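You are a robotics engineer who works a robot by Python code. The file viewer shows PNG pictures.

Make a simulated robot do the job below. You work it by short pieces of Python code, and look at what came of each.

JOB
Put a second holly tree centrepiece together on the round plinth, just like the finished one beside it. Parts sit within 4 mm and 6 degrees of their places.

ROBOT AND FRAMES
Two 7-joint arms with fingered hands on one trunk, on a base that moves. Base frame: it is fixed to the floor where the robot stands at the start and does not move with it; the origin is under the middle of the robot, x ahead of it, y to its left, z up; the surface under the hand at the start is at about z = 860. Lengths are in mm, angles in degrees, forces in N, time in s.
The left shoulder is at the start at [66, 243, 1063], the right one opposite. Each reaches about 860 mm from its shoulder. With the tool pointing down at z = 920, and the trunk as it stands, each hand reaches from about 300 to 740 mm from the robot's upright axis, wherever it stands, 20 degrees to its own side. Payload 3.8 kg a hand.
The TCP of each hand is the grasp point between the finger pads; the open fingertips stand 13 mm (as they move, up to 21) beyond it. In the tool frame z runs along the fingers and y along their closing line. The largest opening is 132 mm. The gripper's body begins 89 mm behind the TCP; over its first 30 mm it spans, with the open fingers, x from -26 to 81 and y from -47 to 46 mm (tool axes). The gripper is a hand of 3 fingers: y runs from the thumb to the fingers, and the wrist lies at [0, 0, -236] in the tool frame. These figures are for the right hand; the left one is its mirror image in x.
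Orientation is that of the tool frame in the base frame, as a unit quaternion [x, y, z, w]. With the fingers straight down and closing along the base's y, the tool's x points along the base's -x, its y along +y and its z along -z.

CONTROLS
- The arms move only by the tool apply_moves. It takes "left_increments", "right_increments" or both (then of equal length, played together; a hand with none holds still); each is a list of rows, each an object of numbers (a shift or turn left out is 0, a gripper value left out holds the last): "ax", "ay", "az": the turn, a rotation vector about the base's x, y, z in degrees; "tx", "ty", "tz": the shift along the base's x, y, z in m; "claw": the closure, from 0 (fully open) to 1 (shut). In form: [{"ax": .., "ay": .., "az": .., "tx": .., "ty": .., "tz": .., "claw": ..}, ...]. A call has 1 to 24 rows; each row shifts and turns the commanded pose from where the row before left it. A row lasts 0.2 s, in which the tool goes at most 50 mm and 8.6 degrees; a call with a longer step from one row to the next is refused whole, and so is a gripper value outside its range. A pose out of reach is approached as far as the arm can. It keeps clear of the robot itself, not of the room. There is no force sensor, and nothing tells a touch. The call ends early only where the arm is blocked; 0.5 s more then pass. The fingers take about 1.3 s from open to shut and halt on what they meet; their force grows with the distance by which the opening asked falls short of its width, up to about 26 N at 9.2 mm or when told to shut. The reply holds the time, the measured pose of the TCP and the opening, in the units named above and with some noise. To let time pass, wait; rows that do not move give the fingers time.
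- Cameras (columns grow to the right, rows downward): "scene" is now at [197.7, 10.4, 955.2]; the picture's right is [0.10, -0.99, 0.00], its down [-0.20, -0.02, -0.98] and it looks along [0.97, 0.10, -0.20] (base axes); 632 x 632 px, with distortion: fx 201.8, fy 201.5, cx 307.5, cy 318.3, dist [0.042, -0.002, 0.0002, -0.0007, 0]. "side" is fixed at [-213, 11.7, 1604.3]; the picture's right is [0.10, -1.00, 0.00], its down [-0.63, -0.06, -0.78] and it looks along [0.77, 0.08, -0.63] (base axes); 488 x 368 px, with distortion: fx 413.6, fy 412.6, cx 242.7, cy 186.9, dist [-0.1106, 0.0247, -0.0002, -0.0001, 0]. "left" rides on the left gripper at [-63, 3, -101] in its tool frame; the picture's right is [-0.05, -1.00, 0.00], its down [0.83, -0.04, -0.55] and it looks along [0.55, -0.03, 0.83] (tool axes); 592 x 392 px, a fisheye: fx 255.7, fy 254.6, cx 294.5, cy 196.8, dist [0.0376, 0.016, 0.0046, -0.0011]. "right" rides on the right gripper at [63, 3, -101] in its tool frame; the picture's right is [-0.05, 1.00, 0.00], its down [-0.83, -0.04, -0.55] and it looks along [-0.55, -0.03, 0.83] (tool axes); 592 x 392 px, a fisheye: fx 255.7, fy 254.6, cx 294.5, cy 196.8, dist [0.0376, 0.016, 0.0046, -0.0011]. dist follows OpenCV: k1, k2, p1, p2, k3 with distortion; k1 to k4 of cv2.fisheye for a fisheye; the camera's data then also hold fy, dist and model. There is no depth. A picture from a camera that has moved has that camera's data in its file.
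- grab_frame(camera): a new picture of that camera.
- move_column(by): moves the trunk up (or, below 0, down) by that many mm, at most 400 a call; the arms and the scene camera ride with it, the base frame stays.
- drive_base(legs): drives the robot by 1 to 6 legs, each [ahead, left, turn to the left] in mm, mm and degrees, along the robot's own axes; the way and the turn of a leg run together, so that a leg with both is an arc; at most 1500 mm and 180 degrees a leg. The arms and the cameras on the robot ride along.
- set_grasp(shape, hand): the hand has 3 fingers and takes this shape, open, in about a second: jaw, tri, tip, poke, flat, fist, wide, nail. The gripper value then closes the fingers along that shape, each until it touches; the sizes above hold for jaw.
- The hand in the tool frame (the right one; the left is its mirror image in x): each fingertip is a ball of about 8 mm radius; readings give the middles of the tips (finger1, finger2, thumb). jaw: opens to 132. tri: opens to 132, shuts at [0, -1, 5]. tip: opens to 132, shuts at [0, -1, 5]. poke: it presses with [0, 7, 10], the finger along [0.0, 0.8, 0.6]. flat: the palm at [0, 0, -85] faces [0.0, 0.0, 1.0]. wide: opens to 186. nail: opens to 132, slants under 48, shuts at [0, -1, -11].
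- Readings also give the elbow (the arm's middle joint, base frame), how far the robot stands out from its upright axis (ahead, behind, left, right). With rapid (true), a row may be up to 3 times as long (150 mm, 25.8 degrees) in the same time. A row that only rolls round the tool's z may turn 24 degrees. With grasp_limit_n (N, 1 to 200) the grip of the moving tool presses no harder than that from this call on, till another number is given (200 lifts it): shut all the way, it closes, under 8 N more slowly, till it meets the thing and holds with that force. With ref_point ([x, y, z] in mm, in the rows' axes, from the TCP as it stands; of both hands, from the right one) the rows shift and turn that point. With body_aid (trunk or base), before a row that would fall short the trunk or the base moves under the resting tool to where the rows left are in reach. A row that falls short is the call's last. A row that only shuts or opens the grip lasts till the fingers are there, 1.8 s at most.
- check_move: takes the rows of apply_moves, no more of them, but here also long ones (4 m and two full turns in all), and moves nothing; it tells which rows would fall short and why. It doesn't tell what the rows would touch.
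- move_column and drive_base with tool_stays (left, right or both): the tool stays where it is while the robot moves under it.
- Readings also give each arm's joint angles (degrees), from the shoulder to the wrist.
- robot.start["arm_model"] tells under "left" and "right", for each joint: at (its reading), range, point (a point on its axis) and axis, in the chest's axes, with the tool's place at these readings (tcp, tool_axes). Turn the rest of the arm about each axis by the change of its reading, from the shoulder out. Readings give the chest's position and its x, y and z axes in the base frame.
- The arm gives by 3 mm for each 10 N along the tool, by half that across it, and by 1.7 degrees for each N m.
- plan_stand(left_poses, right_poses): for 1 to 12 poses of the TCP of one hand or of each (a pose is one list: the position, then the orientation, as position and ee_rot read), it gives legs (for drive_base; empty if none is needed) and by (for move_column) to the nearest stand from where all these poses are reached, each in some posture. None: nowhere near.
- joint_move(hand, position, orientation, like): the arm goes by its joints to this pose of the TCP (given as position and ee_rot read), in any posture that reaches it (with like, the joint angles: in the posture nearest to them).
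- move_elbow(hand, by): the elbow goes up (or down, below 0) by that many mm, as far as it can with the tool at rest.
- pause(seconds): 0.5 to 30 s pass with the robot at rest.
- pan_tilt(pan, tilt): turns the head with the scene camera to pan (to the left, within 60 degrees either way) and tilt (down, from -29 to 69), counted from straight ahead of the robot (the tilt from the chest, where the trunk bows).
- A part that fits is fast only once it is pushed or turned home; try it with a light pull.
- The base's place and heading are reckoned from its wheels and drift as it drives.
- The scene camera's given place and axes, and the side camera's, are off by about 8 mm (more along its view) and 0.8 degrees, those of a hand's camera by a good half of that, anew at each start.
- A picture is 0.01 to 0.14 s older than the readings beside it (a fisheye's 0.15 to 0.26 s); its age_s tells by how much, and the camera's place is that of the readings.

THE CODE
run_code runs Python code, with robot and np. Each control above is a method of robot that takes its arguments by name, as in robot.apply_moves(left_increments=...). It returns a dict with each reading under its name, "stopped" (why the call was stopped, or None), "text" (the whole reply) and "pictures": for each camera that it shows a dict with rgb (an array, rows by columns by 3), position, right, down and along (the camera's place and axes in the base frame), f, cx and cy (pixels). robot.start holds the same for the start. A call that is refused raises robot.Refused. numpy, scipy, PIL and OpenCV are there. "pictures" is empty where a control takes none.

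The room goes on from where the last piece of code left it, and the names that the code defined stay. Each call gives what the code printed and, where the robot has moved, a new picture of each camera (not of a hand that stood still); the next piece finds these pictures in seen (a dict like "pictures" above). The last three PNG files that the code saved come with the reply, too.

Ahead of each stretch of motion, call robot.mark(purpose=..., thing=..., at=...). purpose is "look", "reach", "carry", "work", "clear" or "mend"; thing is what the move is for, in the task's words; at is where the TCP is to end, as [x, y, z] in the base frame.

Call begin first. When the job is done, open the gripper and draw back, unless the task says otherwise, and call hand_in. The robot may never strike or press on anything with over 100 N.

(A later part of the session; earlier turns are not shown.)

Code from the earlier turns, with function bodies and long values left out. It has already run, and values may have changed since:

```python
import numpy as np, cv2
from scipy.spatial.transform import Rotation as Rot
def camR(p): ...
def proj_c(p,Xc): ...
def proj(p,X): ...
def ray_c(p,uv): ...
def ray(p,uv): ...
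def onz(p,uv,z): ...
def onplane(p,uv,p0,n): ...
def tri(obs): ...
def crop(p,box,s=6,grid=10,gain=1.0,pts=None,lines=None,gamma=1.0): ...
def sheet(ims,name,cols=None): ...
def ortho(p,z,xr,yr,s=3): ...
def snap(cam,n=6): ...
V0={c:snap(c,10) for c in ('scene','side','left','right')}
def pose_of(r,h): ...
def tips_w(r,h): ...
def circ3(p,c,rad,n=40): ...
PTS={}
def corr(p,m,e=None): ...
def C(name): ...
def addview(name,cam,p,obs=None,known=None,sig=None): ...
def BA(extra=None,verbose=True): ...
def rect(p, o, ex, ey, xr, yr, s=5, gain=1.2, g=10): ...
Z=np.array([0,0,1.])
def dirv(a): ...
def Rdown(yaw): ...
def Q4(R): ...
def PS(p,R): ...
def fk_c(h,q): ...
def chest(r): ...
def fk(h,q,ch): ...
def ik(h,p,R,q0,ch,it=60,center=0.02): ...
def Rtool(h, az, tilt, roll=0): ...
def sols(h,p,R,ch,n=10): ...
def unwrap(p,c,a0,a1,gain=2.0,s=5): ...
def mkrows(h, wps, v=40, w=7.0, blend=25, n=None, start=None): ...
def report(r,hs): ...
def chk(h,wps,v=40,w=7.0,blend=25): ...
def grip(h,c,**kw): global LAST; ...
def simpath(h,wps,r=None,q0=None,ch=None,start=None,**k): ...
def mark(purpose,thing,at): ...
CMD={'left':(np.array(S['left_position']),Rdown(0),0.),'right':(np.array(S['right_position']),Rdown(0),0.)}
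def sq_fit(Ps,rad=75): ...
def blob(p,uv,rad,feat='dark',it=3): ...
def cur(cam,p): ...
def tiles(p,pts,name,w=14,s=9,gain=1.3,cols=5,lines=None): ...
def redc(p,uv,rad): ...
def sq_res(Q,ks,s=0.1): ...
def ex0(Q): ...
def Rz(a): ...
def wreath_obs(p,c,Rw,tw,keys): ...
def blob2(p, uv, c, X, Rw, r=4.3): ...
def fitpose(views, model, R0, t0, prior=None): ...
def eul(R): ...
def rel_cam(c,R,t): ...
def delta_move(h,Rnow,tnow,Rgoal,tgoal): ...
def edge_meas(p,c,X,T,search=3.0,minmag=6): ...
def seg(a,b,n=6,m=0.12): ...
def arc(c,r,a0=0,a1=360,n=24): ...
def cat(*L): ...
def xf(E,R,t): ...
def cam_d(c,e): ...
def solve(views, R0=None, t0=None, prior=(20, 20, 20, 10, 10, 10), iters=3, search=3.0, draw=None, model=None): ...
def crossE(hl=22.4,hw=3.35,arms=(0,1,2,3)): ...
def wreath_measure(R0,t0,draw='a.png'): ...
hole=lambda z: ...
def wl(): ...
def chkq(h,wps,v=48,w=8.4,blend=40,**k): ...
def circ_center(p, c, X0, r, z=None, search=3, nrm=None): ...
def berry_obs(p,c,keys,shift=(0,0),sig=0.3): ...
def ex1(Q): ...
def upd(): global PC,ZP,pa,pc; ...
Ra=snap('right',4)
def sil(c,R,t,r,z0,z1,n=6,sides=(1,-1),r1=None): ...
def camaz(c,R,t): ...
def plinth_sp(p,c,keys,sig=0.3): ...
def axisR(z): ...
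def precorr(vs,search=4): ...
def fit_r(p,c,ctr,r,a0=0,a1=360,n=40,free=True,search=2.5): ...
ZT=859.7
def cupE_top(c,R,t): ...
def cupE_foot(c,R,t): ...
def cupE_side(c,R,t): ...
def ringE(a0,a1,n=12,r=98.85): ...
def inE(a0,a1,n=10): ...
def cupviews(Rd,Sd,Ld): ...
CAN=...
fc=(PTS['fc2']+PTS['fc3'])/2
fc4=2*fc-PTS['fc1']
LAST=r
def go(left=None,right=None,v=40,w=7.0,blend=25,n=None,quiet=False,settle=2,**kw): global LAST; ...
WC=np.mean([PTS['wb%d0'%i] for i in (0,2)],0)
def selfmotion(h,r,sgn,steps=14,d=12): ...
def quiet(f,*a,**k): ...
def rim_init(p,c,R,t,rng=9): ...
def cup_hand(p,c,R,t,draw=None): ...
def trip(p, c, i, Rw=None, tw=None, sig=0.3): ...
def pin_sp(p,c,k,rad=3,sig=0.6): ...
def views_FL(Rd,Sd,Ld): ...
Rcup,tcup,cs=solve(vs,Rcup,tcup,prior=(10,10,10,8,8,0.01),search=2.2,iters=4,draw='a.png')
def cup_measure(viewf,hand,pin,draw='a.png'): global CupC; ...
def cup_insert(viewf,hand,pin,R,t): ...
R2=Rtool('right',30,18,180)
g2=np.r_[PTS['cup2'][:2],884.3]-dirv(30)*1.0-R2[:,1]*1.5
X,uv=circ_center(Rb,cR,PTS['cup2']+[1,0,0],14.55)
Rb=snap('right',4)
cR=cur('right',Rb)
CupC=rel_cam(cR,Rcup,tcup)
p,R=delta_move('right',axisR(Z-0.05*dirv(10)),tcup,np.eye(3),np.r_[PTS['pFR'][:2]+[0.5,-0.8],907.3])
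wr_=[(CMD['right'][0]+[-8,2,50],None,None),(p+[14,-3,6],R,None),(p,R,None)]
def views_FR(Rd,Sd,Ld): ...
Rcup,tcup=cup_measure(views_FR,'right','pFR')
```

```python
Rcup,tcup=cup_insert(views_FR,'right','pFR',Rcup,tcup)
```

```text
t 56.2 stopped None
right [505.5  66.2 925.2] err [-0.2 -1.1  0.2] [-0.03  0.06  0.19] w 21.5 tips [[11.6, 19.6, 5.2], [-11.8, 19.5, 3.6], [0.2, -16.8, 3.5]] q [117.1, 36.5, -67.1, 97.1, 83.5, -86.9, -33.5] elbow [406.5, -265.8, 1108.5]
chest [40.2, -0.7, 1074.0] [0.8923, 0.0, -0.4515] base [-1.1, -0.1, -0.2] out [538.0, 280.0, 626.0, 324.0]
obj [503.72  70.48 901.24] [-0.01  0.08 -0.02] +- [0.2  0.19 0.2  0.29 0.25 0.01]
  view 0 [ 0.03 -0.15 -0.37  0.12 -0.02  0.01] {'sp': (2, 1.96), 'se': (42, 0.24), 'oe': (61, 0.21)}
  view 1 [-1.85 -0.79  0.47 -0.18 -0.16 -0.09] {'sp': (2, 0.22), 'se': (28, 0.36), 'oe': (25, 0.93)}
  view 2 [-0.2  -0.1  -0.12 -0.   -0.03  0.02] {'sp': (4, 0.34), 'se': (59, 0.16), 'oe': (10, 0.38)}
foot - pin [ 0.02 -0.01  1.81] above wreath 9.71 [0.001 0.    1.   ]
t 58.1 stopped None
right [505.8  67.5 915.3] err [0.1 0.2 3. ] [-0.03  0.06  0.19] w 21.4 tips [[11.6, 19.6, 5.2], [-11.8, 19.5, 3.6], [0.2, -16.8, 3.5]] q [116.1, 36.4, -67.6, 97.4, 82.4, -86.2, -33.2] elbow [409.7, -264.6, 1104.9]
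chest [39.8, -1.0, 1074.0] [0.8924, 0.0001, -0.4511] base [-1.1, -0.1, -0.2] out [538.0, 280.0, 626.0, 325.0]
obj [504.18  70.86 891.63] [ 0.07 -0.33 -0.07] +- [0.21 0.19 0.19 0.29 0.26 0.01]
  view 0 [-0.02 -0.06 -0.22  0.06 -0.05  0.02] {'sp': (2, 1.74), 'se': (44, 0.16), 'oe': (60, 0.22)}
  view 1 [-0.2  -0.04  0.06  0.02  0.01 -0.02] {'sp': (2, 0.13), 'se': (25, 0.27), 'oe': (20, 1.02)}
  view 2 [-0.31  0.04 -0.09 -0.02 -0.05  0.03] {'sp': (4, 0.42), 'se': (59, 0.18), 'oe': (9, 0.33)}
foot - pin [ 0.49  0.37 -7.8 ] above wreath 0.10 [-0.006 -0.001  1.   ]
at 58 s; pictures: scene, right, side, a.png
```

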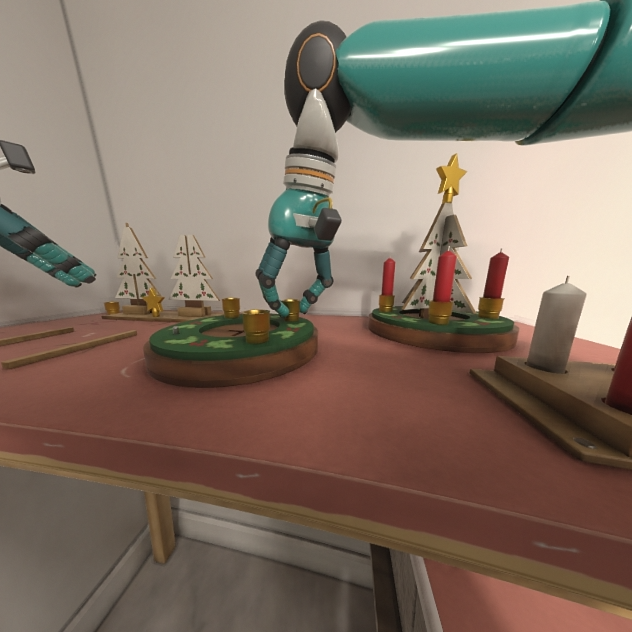

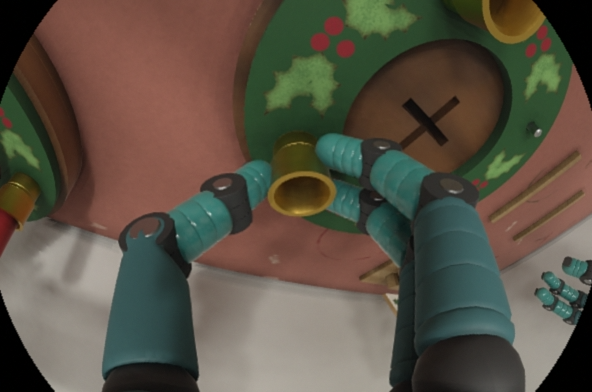

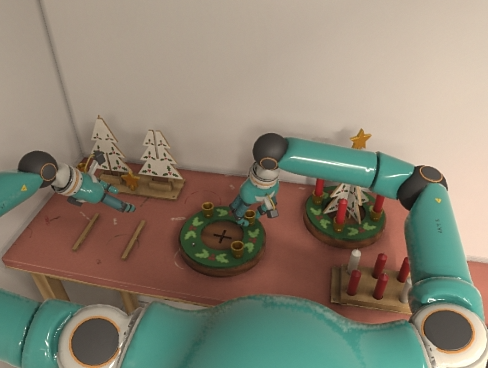

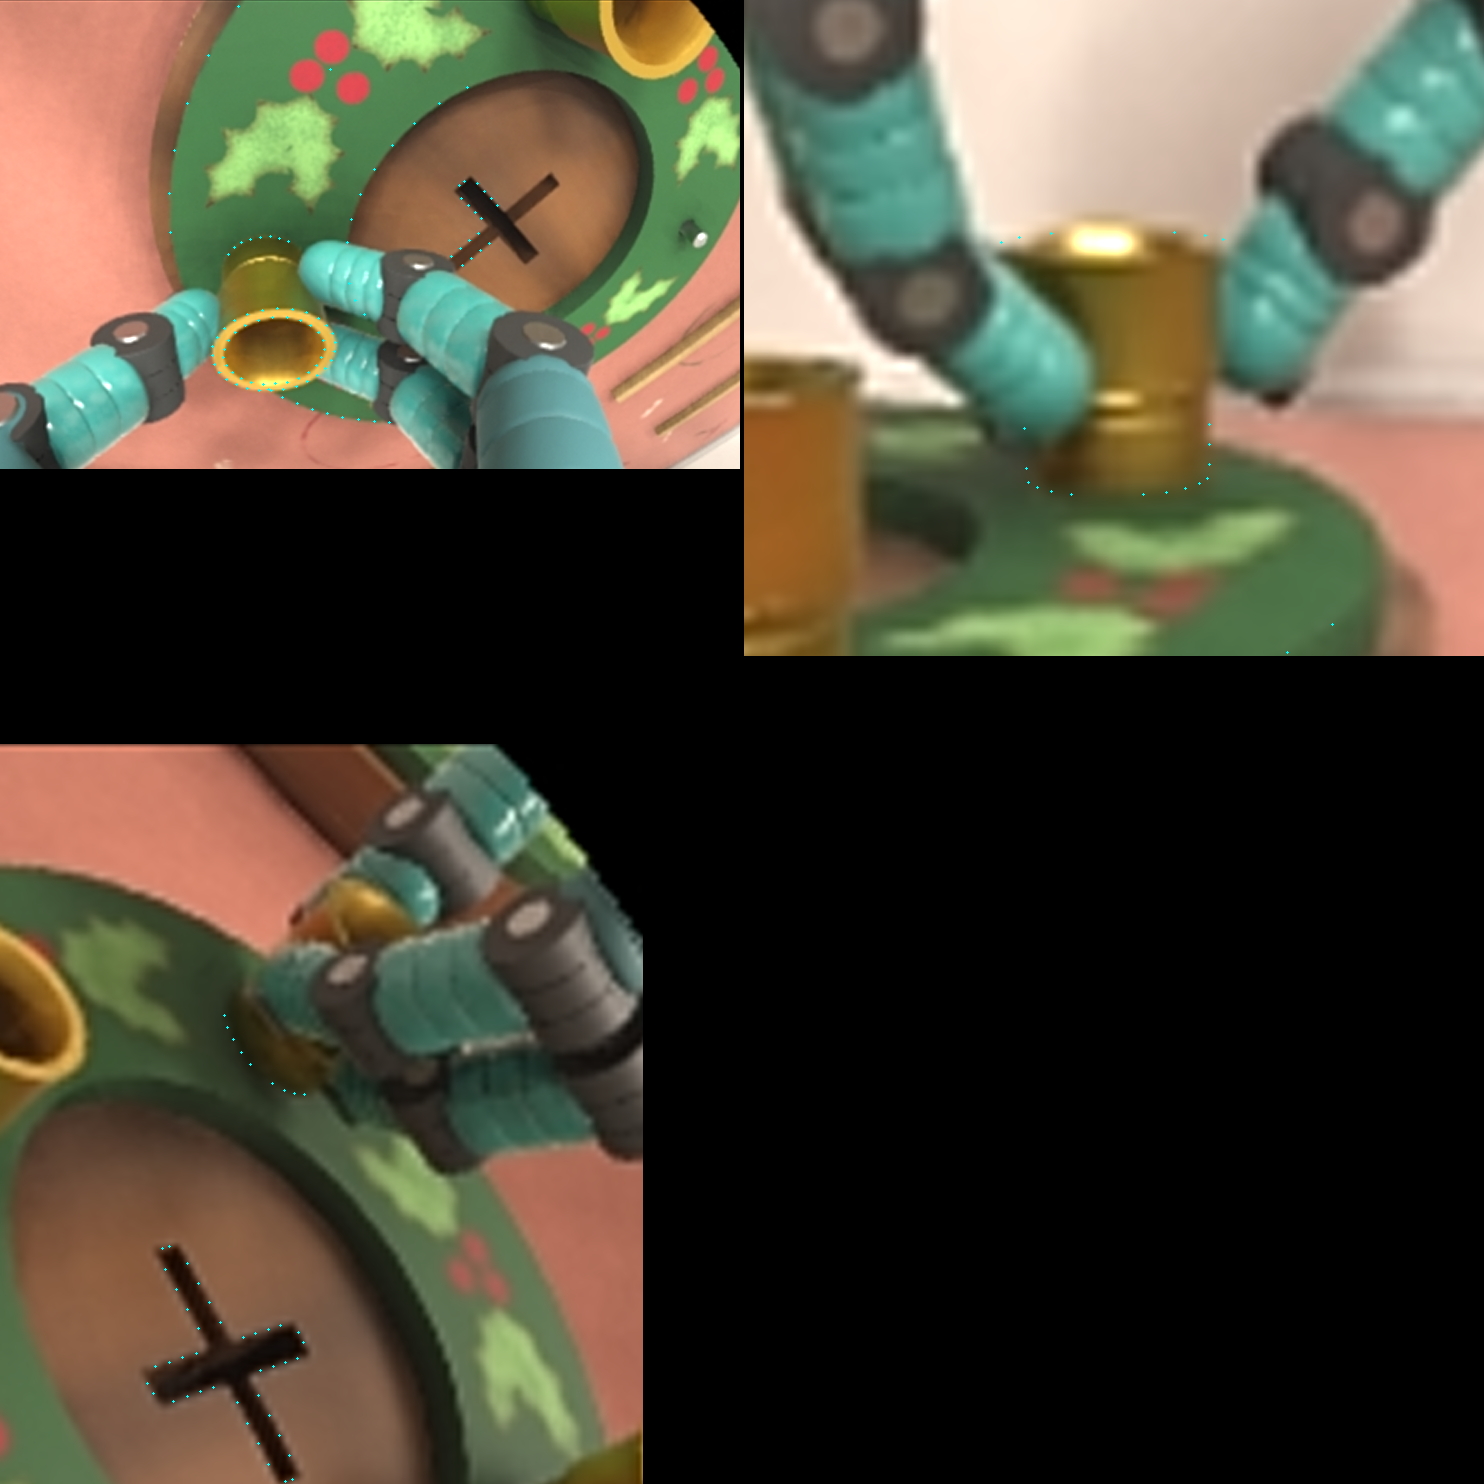

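```python
ch=chest(LAST)
for k,xy in CAN.items():
    for z in (934,1000):
        q,e,el,mg=ik('right',np.r_[xy,z],Rdown(40),[117.8,59.5,-55.5,129.1,112.9,-100.5,-23.7],ch); print(k,z,q.round(),round(e,1),el.round(),round(mg))
for k in ('pFL','pFR','pNL','pNR'):
    for z in (973,1000):
        q,e,el,mg=ik('right',np.r_[PTS[k][:2],z],Rdown(40),LAST['right_joint angles'],ch); print(k,z,q.round(),round(e,1),el.round(),round(mg))
def hw_tree(z):
    h=z-ZT
    return np.where(h<43,22,np.where(h<92.5,66-(h-43)*34/49.5,np.where(h<139,53-(h-92.5)*31/46.5,np.where(h<205,38-(h-139)*30.5/66,0))))
def visible(o,X):
    for a in (25.5,115.5):
        n=dirv(a+90); s=((fc-o)@n)/((X-o)@n)
        if 0<s<1:
            Y=o+s*(X-o)
            if abs((Y-fc)@dirv(a))<hw_tree(Y[2])+2: return False
    return True
pR,RR_=pose_of(LAST,'right'); cR=cur('right',snap('right',1)); camT={'right':(RR_.T@camR(cR),RR_.T@(cR['position']-pR))}
pL,RL=pose_of(LAST,'left'); cL=cur('left',snap('left',1)); camT['left']=(RL.T@camR(cL),RL.T@(cL['position']-pL))
def cam_at(h,p,R):
    q=dict(V0[h]); q['position']=np.array(p)+R@camT[h][1]; q['right'],q['down'],q['along']=(R@camT[h][0]).T; return q
for p,R in [([329,-161,985],Rdown(40)),([329,-161,934],Rdown(40)),([323,-216,985],Rdown(40)),([378,-222,985],Rdown(40)),([373,-277,985],Rdown(40)),([373,-277,934],Rdown(40)),([504,70,1000],Rdown(40)),([504,70,1000],Rdown(-10)),([521,175,1000],Rdown(40)),([504,70,960],Rdown(0))]:
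    c=cam_at('right',p,R); print(p,[(visible(c['position'],fc4-[0,0,d]),proj(c,fc4-[0,0,d])[0].round().tolist()) for d in (5,30,55)])
```

```text
FL 934 [117.  76. -70. 130. 107. -91. -49.] 0.0 [ 310. -456. 1159.] 14
FL 1000 [128.  77. -70. 125. 116. -95. -51.] 0.0 [ 300. -451. 1195.] 19
FM 934 [110.  87. -64. 132. 108. -92. -57.] 0.0 [ 264. -497. 1151.] 12
FM 1000 [122.  87. -66. 127. 117. -98. -59.] 0.0 [ 258. -491. 1183.] 17
FR 934 [100.  97. -56. 132. 108. -92. -68.] 0.0 [ 210. -527. 1150.] 12
FR 1000 [ 114.   97.  -58.  127.  117. -100.  -68.] 0.0 [ 211. -520. 1172.] 15
NL 934 [117.  77. -65. 140. 110. -90. -39.] 0.0 [ 307. -459. 1160.] 4
NL 1000 [127.  78. -64. 135. 121. -95. -42.] 0.0 [ 295. -456. 1196.] 9
NM 934 [107.  89. -57. 143. 111. -92. -49.] 0.0 [ 251. -506. 1150.] 1
NM 1000 [120.  90. -58. 137. 122. -97. -51.] 0.0 [ 244. -500. 1182.] 7
NR 934 [ 93. 102. -45. 143. 113. -90. -63.] 0.0 [ 179. -536. 1157.] 1
NR 1000 [108. 102. -47. 137. 123. -99. -63.] 0.0 [ 183. -531. 1173.] 7
pFL 973 [136.   4. -76.  35. 103. -98. -69.] 0.0 [ 354.  -68. 1162.] 17
pFL 1000 [ 139.    2.  -75.   29.  103. -101.  -72.] 0.0 [ 343.  -57. 1174.] 14
pFR 973 [133.  30. -80.  74. 108. -93. -56.] 0.0 [ 393. -206. 1185.] 22
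pFR 1000 [136.  30. -80.  72. 110. -95. -58.] 0.0 [ 388. -203. 1201.] 20
pNL 973 [138.  11. -76.  66. 107. -94. -45.] 0.0 [ 365. -101. 1182.] 21
pNL 1000 [141.  11. -75.  63. 109. -96. -46.] 0.0 [ 359.  -98. 1197.] 19
pNR 973 [135.  31. -76.  94. 109. -91. -36.] 0.0 [ 390. -210. 1196.] 24
pNR 1000 [137.  31. -75.  92. 112. -93. -38.] 0.0 [ 384. -210. 1211.] 22
[329, -161, 985] [(False, [122.0, 349.0]), (False, [129.0, 333.0]), (False, [135.0, 317.0])]
[329, -161, 934] [(True, [107.0, 387.0]), (False, [114.0, 368.0]), (False, [121.0, 350.0])]
[323, -216, 985] [(False, [161.0, 366.0]), (True, [166.0, 350.0]), (False, [171.0, 334.0])]
[378, -222, 985] [(True, [176.0, 359.0]), (True, [181.0, 340.0]), (False, [186.0, 323.0])]
[373, -277, 985] [(True, [217.0, 373.0]), (True, [220.0, 355.0]), (False, [223.0, 338.0])]
[373, -277, 934] [(True, [211.0, 414.0]), (True, [214.0, 393.0]), (True, [217.0, 374.0])]
[504, 70, 1000] [(True, [-55.0, 139.0]), (True, [-32.0, 127.0]), (False, [-10.0, 118.0])]
[504, 70, 1000] [(True, [107.0, 324.0]), (True, [115.0, 307.0]), (False, [123.0, 291.0])]
[521, 175, 1000] [(True, [-111.0, 74.0]), (True, [-86.0, 67.0]), (True, [-64.0, 61.0])]
[504, 70, 960] [(True, [52.0, 329.0]), (True, [63.0, 310.0]), (False, [74.0, 293.0])]
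at 58 s; pictures: none, as the robot has not moved
```

```python
sheet([ortho(C('left0'),0,(-500,900),(-1300,100),0.52),ortho(cur('right',Ra),0,(-500,900),(-1300,100),0.52),ortho(C('right10'),0,(-500,900),(-1300,100),0.52),ortho(C('side0'),0,(-500,900),(-1300,100),0.52)],'a.png',2)
RC=Rdown(40); gFR=np.r_[CAN['FR'],934.5]
wr_=[(CMD['right'][0]+[-3,-2,48],None,None),([440,-60,1005],Rtool('right',36,8,180),0.68),([378,-240,1000],RC,0.7),(gFR+[0,0,52],RC,0.7)]
print(chkq('right',wr_+[(gFR,None,None),(gFR+[0,0,98],None,None)],v=34,blend=30)); simpath('right',wr_)
```

```text
(19, 'every row is in reach')
0 [505.  67. 926.] [118.  37. -68.  97.  84. -86. -33.] e0.0 [ 407. -267. 1113.] 29
3 [473.   6. 981.] [123.  47. -66. 105.  96. -91. -36.] e0.0 [ 392. -316. 1156.] 24
6 [ 428.  -94. 1004.] [124.  64. -65. 117. 108. -95. -43.] e0.0 [ 349. -398. 1180.] 20
9 [ 391. -202. 1001.] [122.  83. -65. 125. 115. -97. -56.] e0.0 [ 275. -479. 1182.] 18
12 [ 373. -277.  986.] [119.  98. -67. 129. 115. -96. -69.] e0.0 [ 206. -521. 1178.] 15
at 58 s; pictures: scene, side, a.png
```

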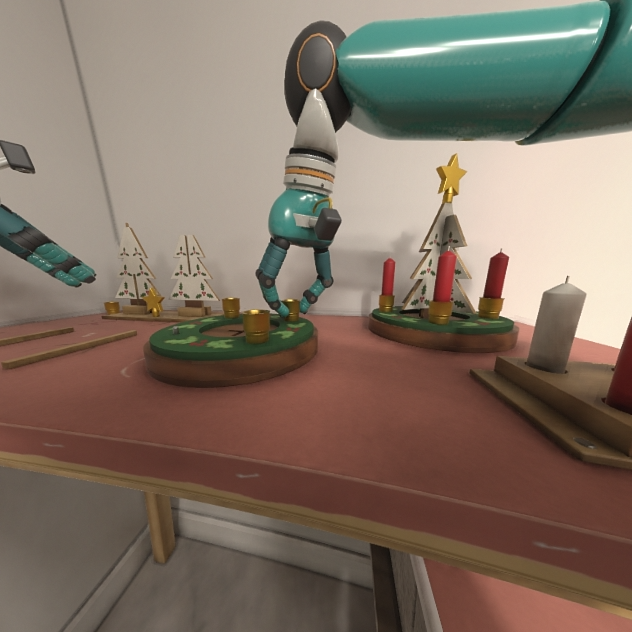

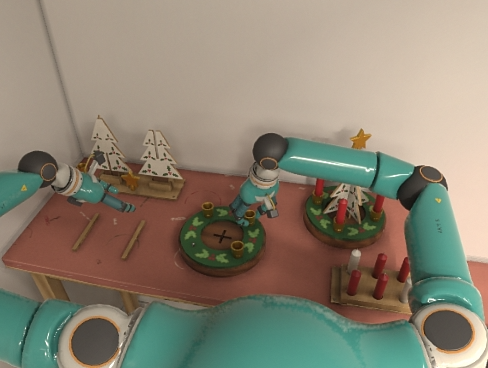

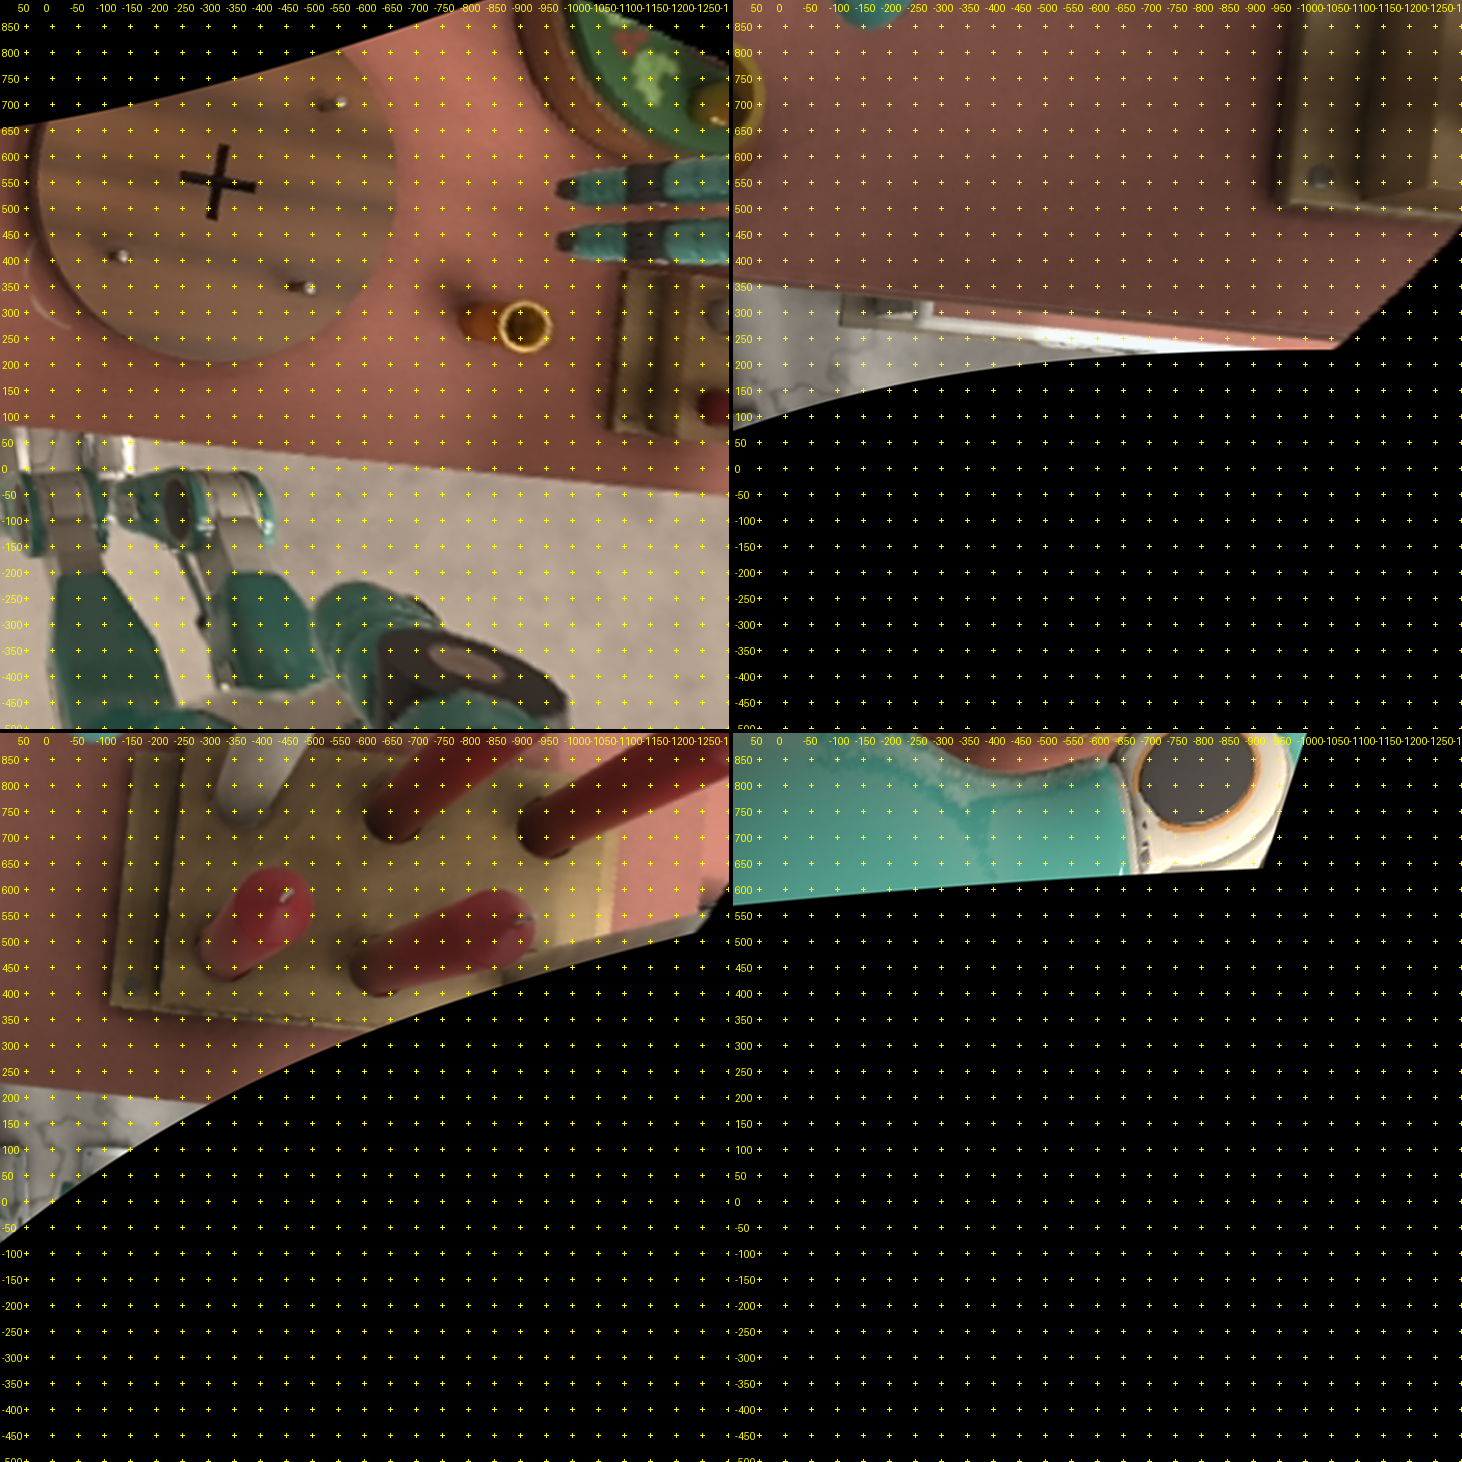

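```python
mark('clear','candle cup',CMD['right'][0]+[0,0,45])
r=go(right=[(CMD['right'][0]+[0,0,3],None,0.62)],n=3,quiet=True,settle=0)
mark('reach','red candle',gFR)
r=go(right=wr_,v=34,blend=30)
Ra=snap('right',6); cR=cur('right',Ra)
crop(Ra,(150,230,400,392),6,20,gain=1.2,pts=proj(cR,[fc4,fc4-[0,0,60]])).save('a.png')
crop(Ra,(220,0,520,230),5,20,gain=1.3,pts=proj(cR,[np.r_[v,951.2] for v in CAN.values()])).save('b.png')
```

```text
t 63.2 stopped None
right [ 372.9 -276.1  985.4] err [-0.1  0.8 -1.1] [0.   0.   0.13] w 39.6 tips [[11.7, 27.5, 5.4], [-12.3, 26.9, 5.0], [0.2, -29.3, 3.7]] q [103.3, 96.1, -48.8, 128.6, 114.9, -100.2, -67.8] elbow [213.6, -519.5, 1154.3]
chest [40.1, -0.8, 1074.2] [0.8924, 0.0, -0.4512] base [-1.1, -0.1, -0.2] out [524.0, 280.0, 626.0, 589.0]
at 63 s; pictures: scene, right, side, a.png, b.png
```

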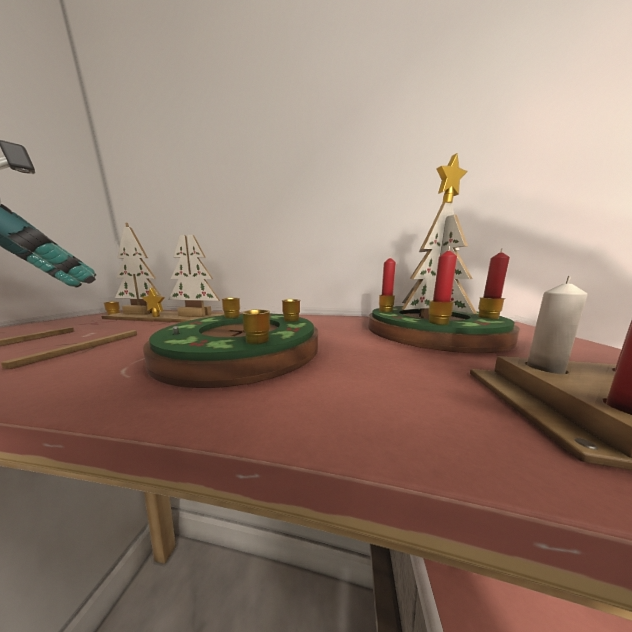

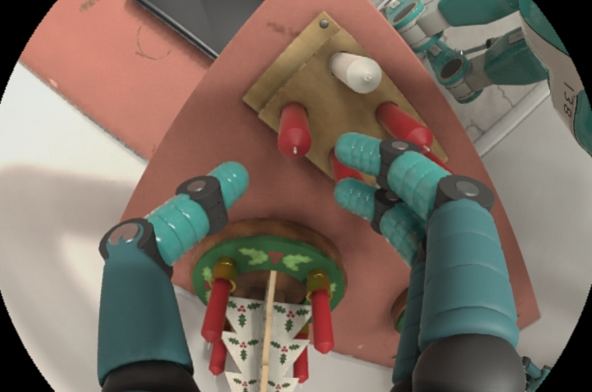

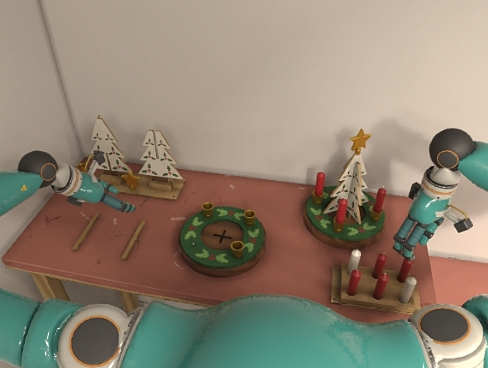

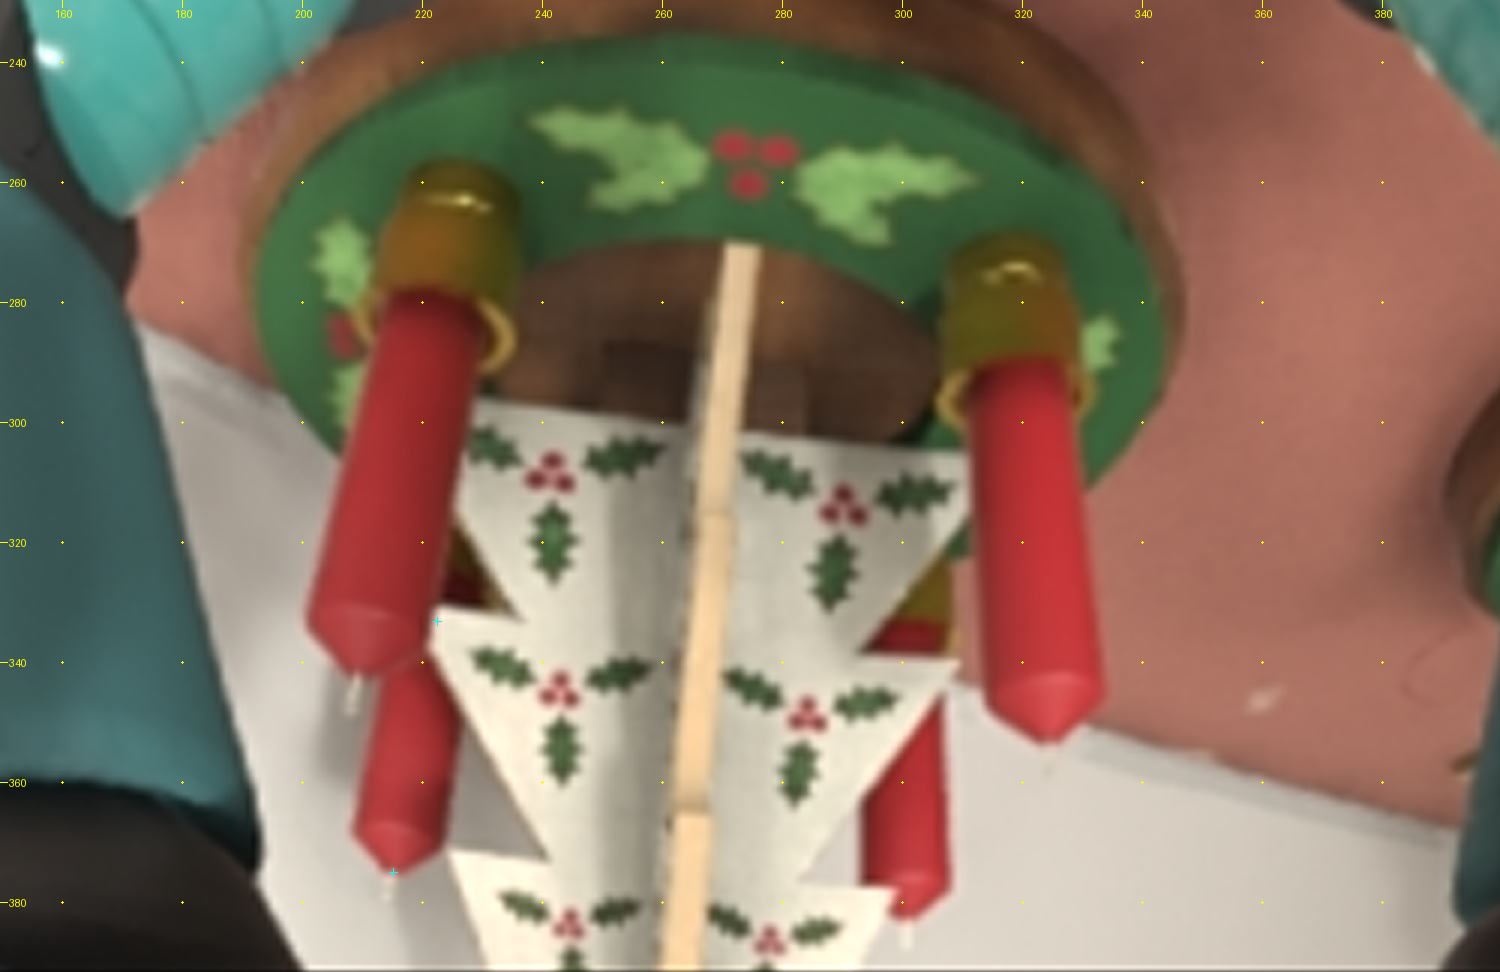

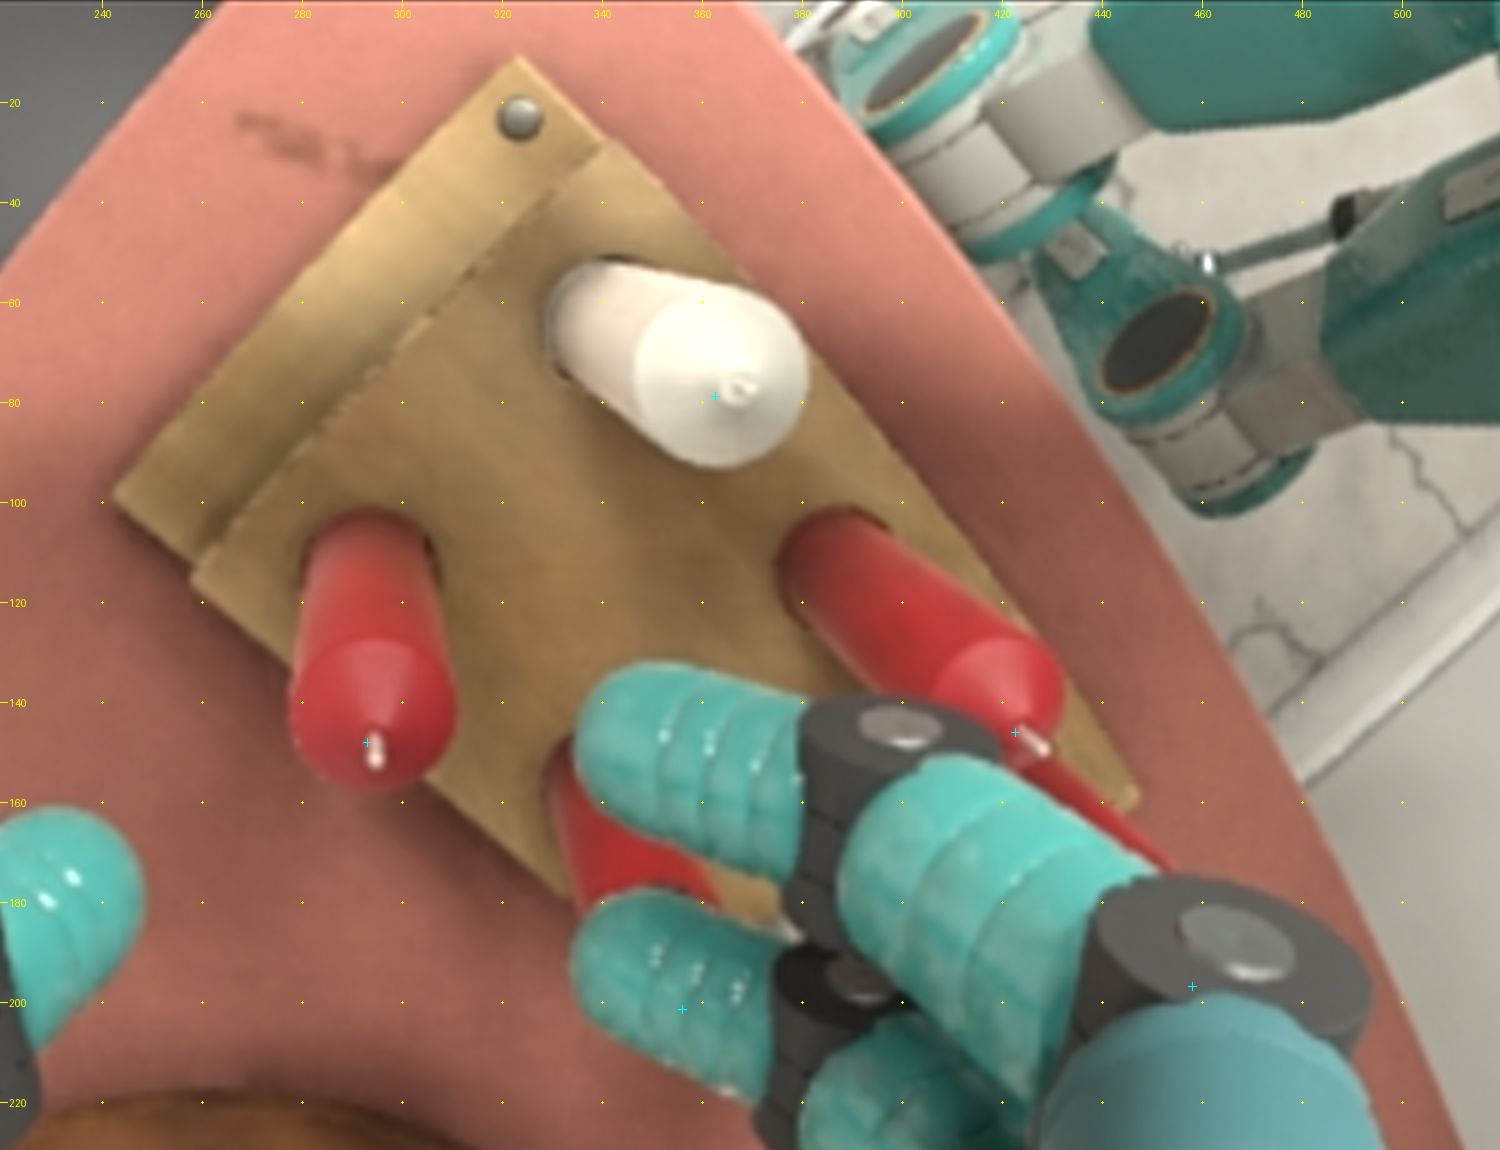

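```python
X=onz(cR,(294.3,146.3),951.2)[0]; print(X)
gFR=np.r_[(X[:2]+CAN['FR'])/2,935.0]-RC[:,1]*2.0
e=pose_of(LAST,'right')[0]-CMD['right'][0]
r=go(right=[(gFR-0.5*e,None,None)],v=18,settle=1)
Rb=snap('right',3)
r=grip('right',1.0)
Rc_=snap('right',4)
sheet([crop(Rb,(220,90,400,260),4,20,gain=1.3),crop(Rc_,(220,90,400,260),4,20,gain=1.3)],'a.png')
```

```text
[ 371.68207541 -277.08889594  951.2       ]
t 64.6 stopped None
right [ 374.6 -277.8  934.9] err [ 0.9  1.1 -0.6] [-0.11 -0.04  0.13] w 39.6 tips [[11.7, 27.5, 5.4], [-12.3, 26.9, 5.0], [0.2, -29.3, 3.7]] q [96.4, 96.9, -51.3, 132.3, 108.4, -93.2, -68.1] elbow [208.8, -527.2, 1146.8]
chest [40.1, -0.8, 1074.2] [0.8924, 0.0, -0.4512] base [-1.1, -0.1, -0.2] out [524.0, 280.0, 626.0, 595.0]
t 66.3 stopped None
right [ 374.6 -277.7  935.2] err [ 0.9  1.2 -0.3] [0.   0.   0.13] w 12.7 tips [[12.6, 14.8, 4.8], [-12.8, 14.9, 4.9], [0.0, -12.5, 3.3]] q [96.5, 96.9, -51.3, 132.3, 108.4, -93.2, -68.1] elbow [208.8, -527.2, 1146.8]
chest [40.1, -0.8, 1074.2] [0.8924, 0.0, -0.4512] base [-1.1, -0.1, -0.2] out [524.0, 280.0, 626.0, 595.0]
at 66 s; pictures: scene, right, side, a.png
```

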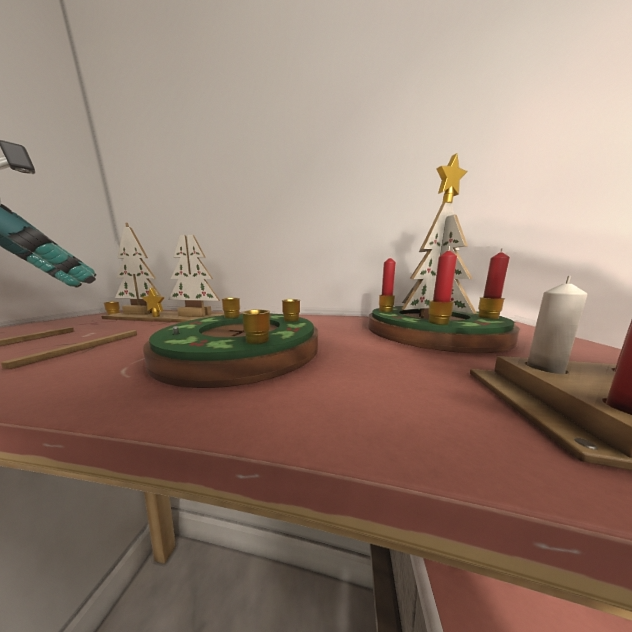

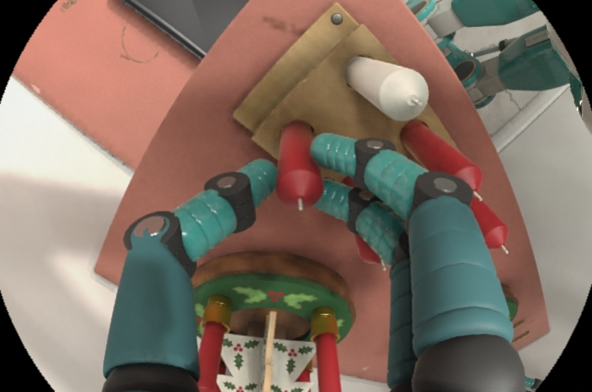

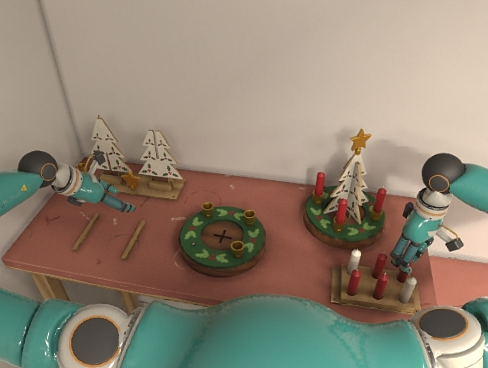

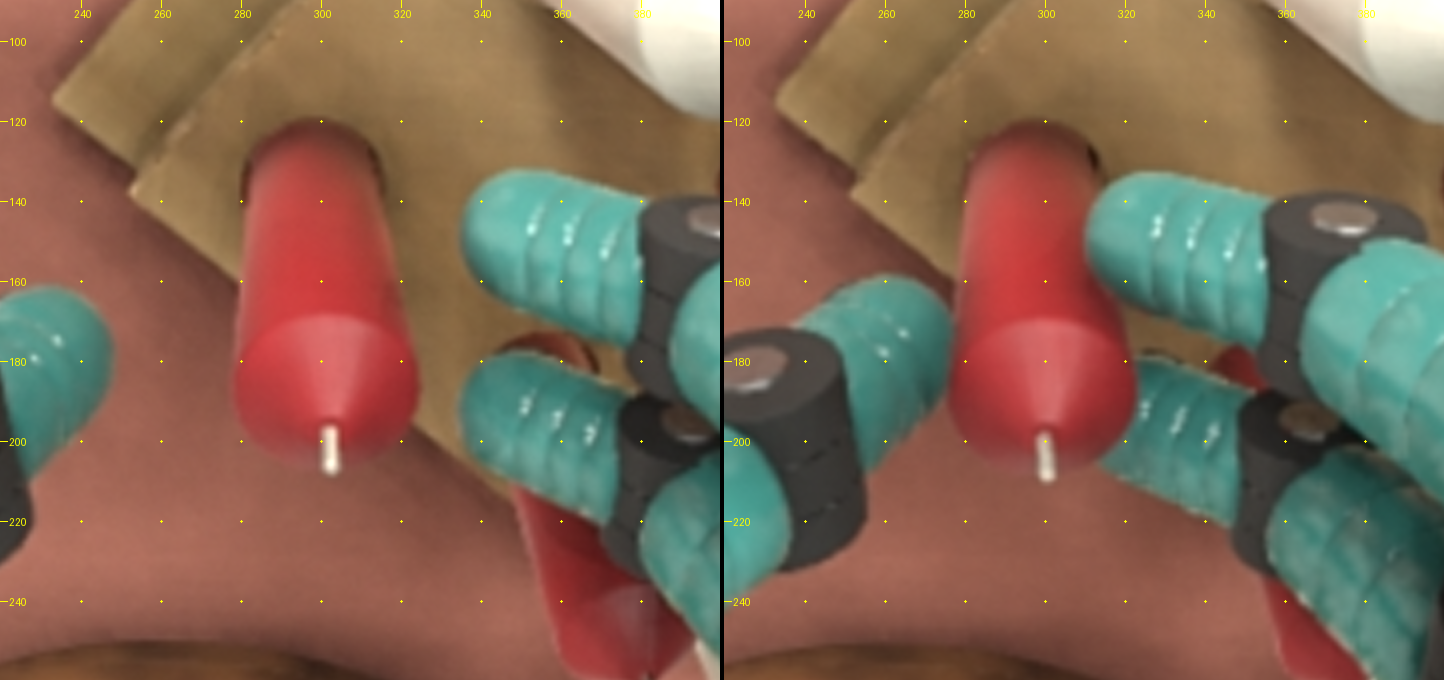

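```python
p0=CMD['right'][0]; off=RC[:,1]*1.7
hov=np.r_[PTS['pFL'][:2],1001.]-off
wr_=[(p0+[0,0,40],None,None),(p0+[0,0,104],None,None),([400,-150,1042],None,None),(hov+[-12,-30,14],None,None),(hov,None,None)]
print(chkq('right',wr_,v=36,blend=30)); 
print(chkq('right',[wr_[1],wr_[2],wr_[4],(hov-[0,0,28],None,None)],v=46,blend=30))
print(chkq('right',[wr_[1],wr_[2],(hov,Rot.from_rotvec(np.radians(4)*dirv(130)).as_matrix()@RC,None)],v=46,blend=30))
mark('carry','red candle',hov-[0,0,27])
r=go(right=wr_,v=36,blend=30)
Rd=snap('right',6); Sd=snap('scene',6); Ld=snap('left',6)
u=proj(cur('scene',Sd),PTS['pFL'])[0]; w=proj(cur('left',Ld),PTS['pFL'])[0]
sheet([crop(Rd,(240,80,380,230),4.6,20,gain=1.5),crop(Sd,(u[0]-35,u[1]-85,u[0]+35,u[1]+10),7.5,gain=1.4)],'a.png')
crop(Ld,(w[0]-35,0,w[0]+85,w[1]+30),8,gain=1.5).save('b.png')
```

```text
(19, 'every row is in reach')
(16, 'every row is in reach')
(15, 'right hand would fall short: row 15 (row 15: the arm is stretched; short by 8.0 mm and 0.0 degrees; no clear posture reaches the last pose from here; it does with the base 100.0 mm ahead and 0.0 to the left; it does with the tool ')
t 70.7 stopped None
right [ 523.3  171.7 1001.3] err [ 0.9 -1.9  0.3] [0.   0.   0.13] w 12.2 tips [[12.6, 14.8, 4.8], [-12.8, 14.9, 4.9], [0.0, -12.5, 3.3]] q [137.9, 3.0, -72.4, 30.9, 100.3, -101.4, -71.0] elbow [345.4, -62.7, 1174.6]
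chest [40.1, 0.2, 1075.9] [0.8947, 0.0001, -0.4467] base [-1.1, -0.1, -0.2] out [573.0, 280.0, 627.0, 315.0]
at 71 s; pictures: scene, right, side, a.png, b.png
```

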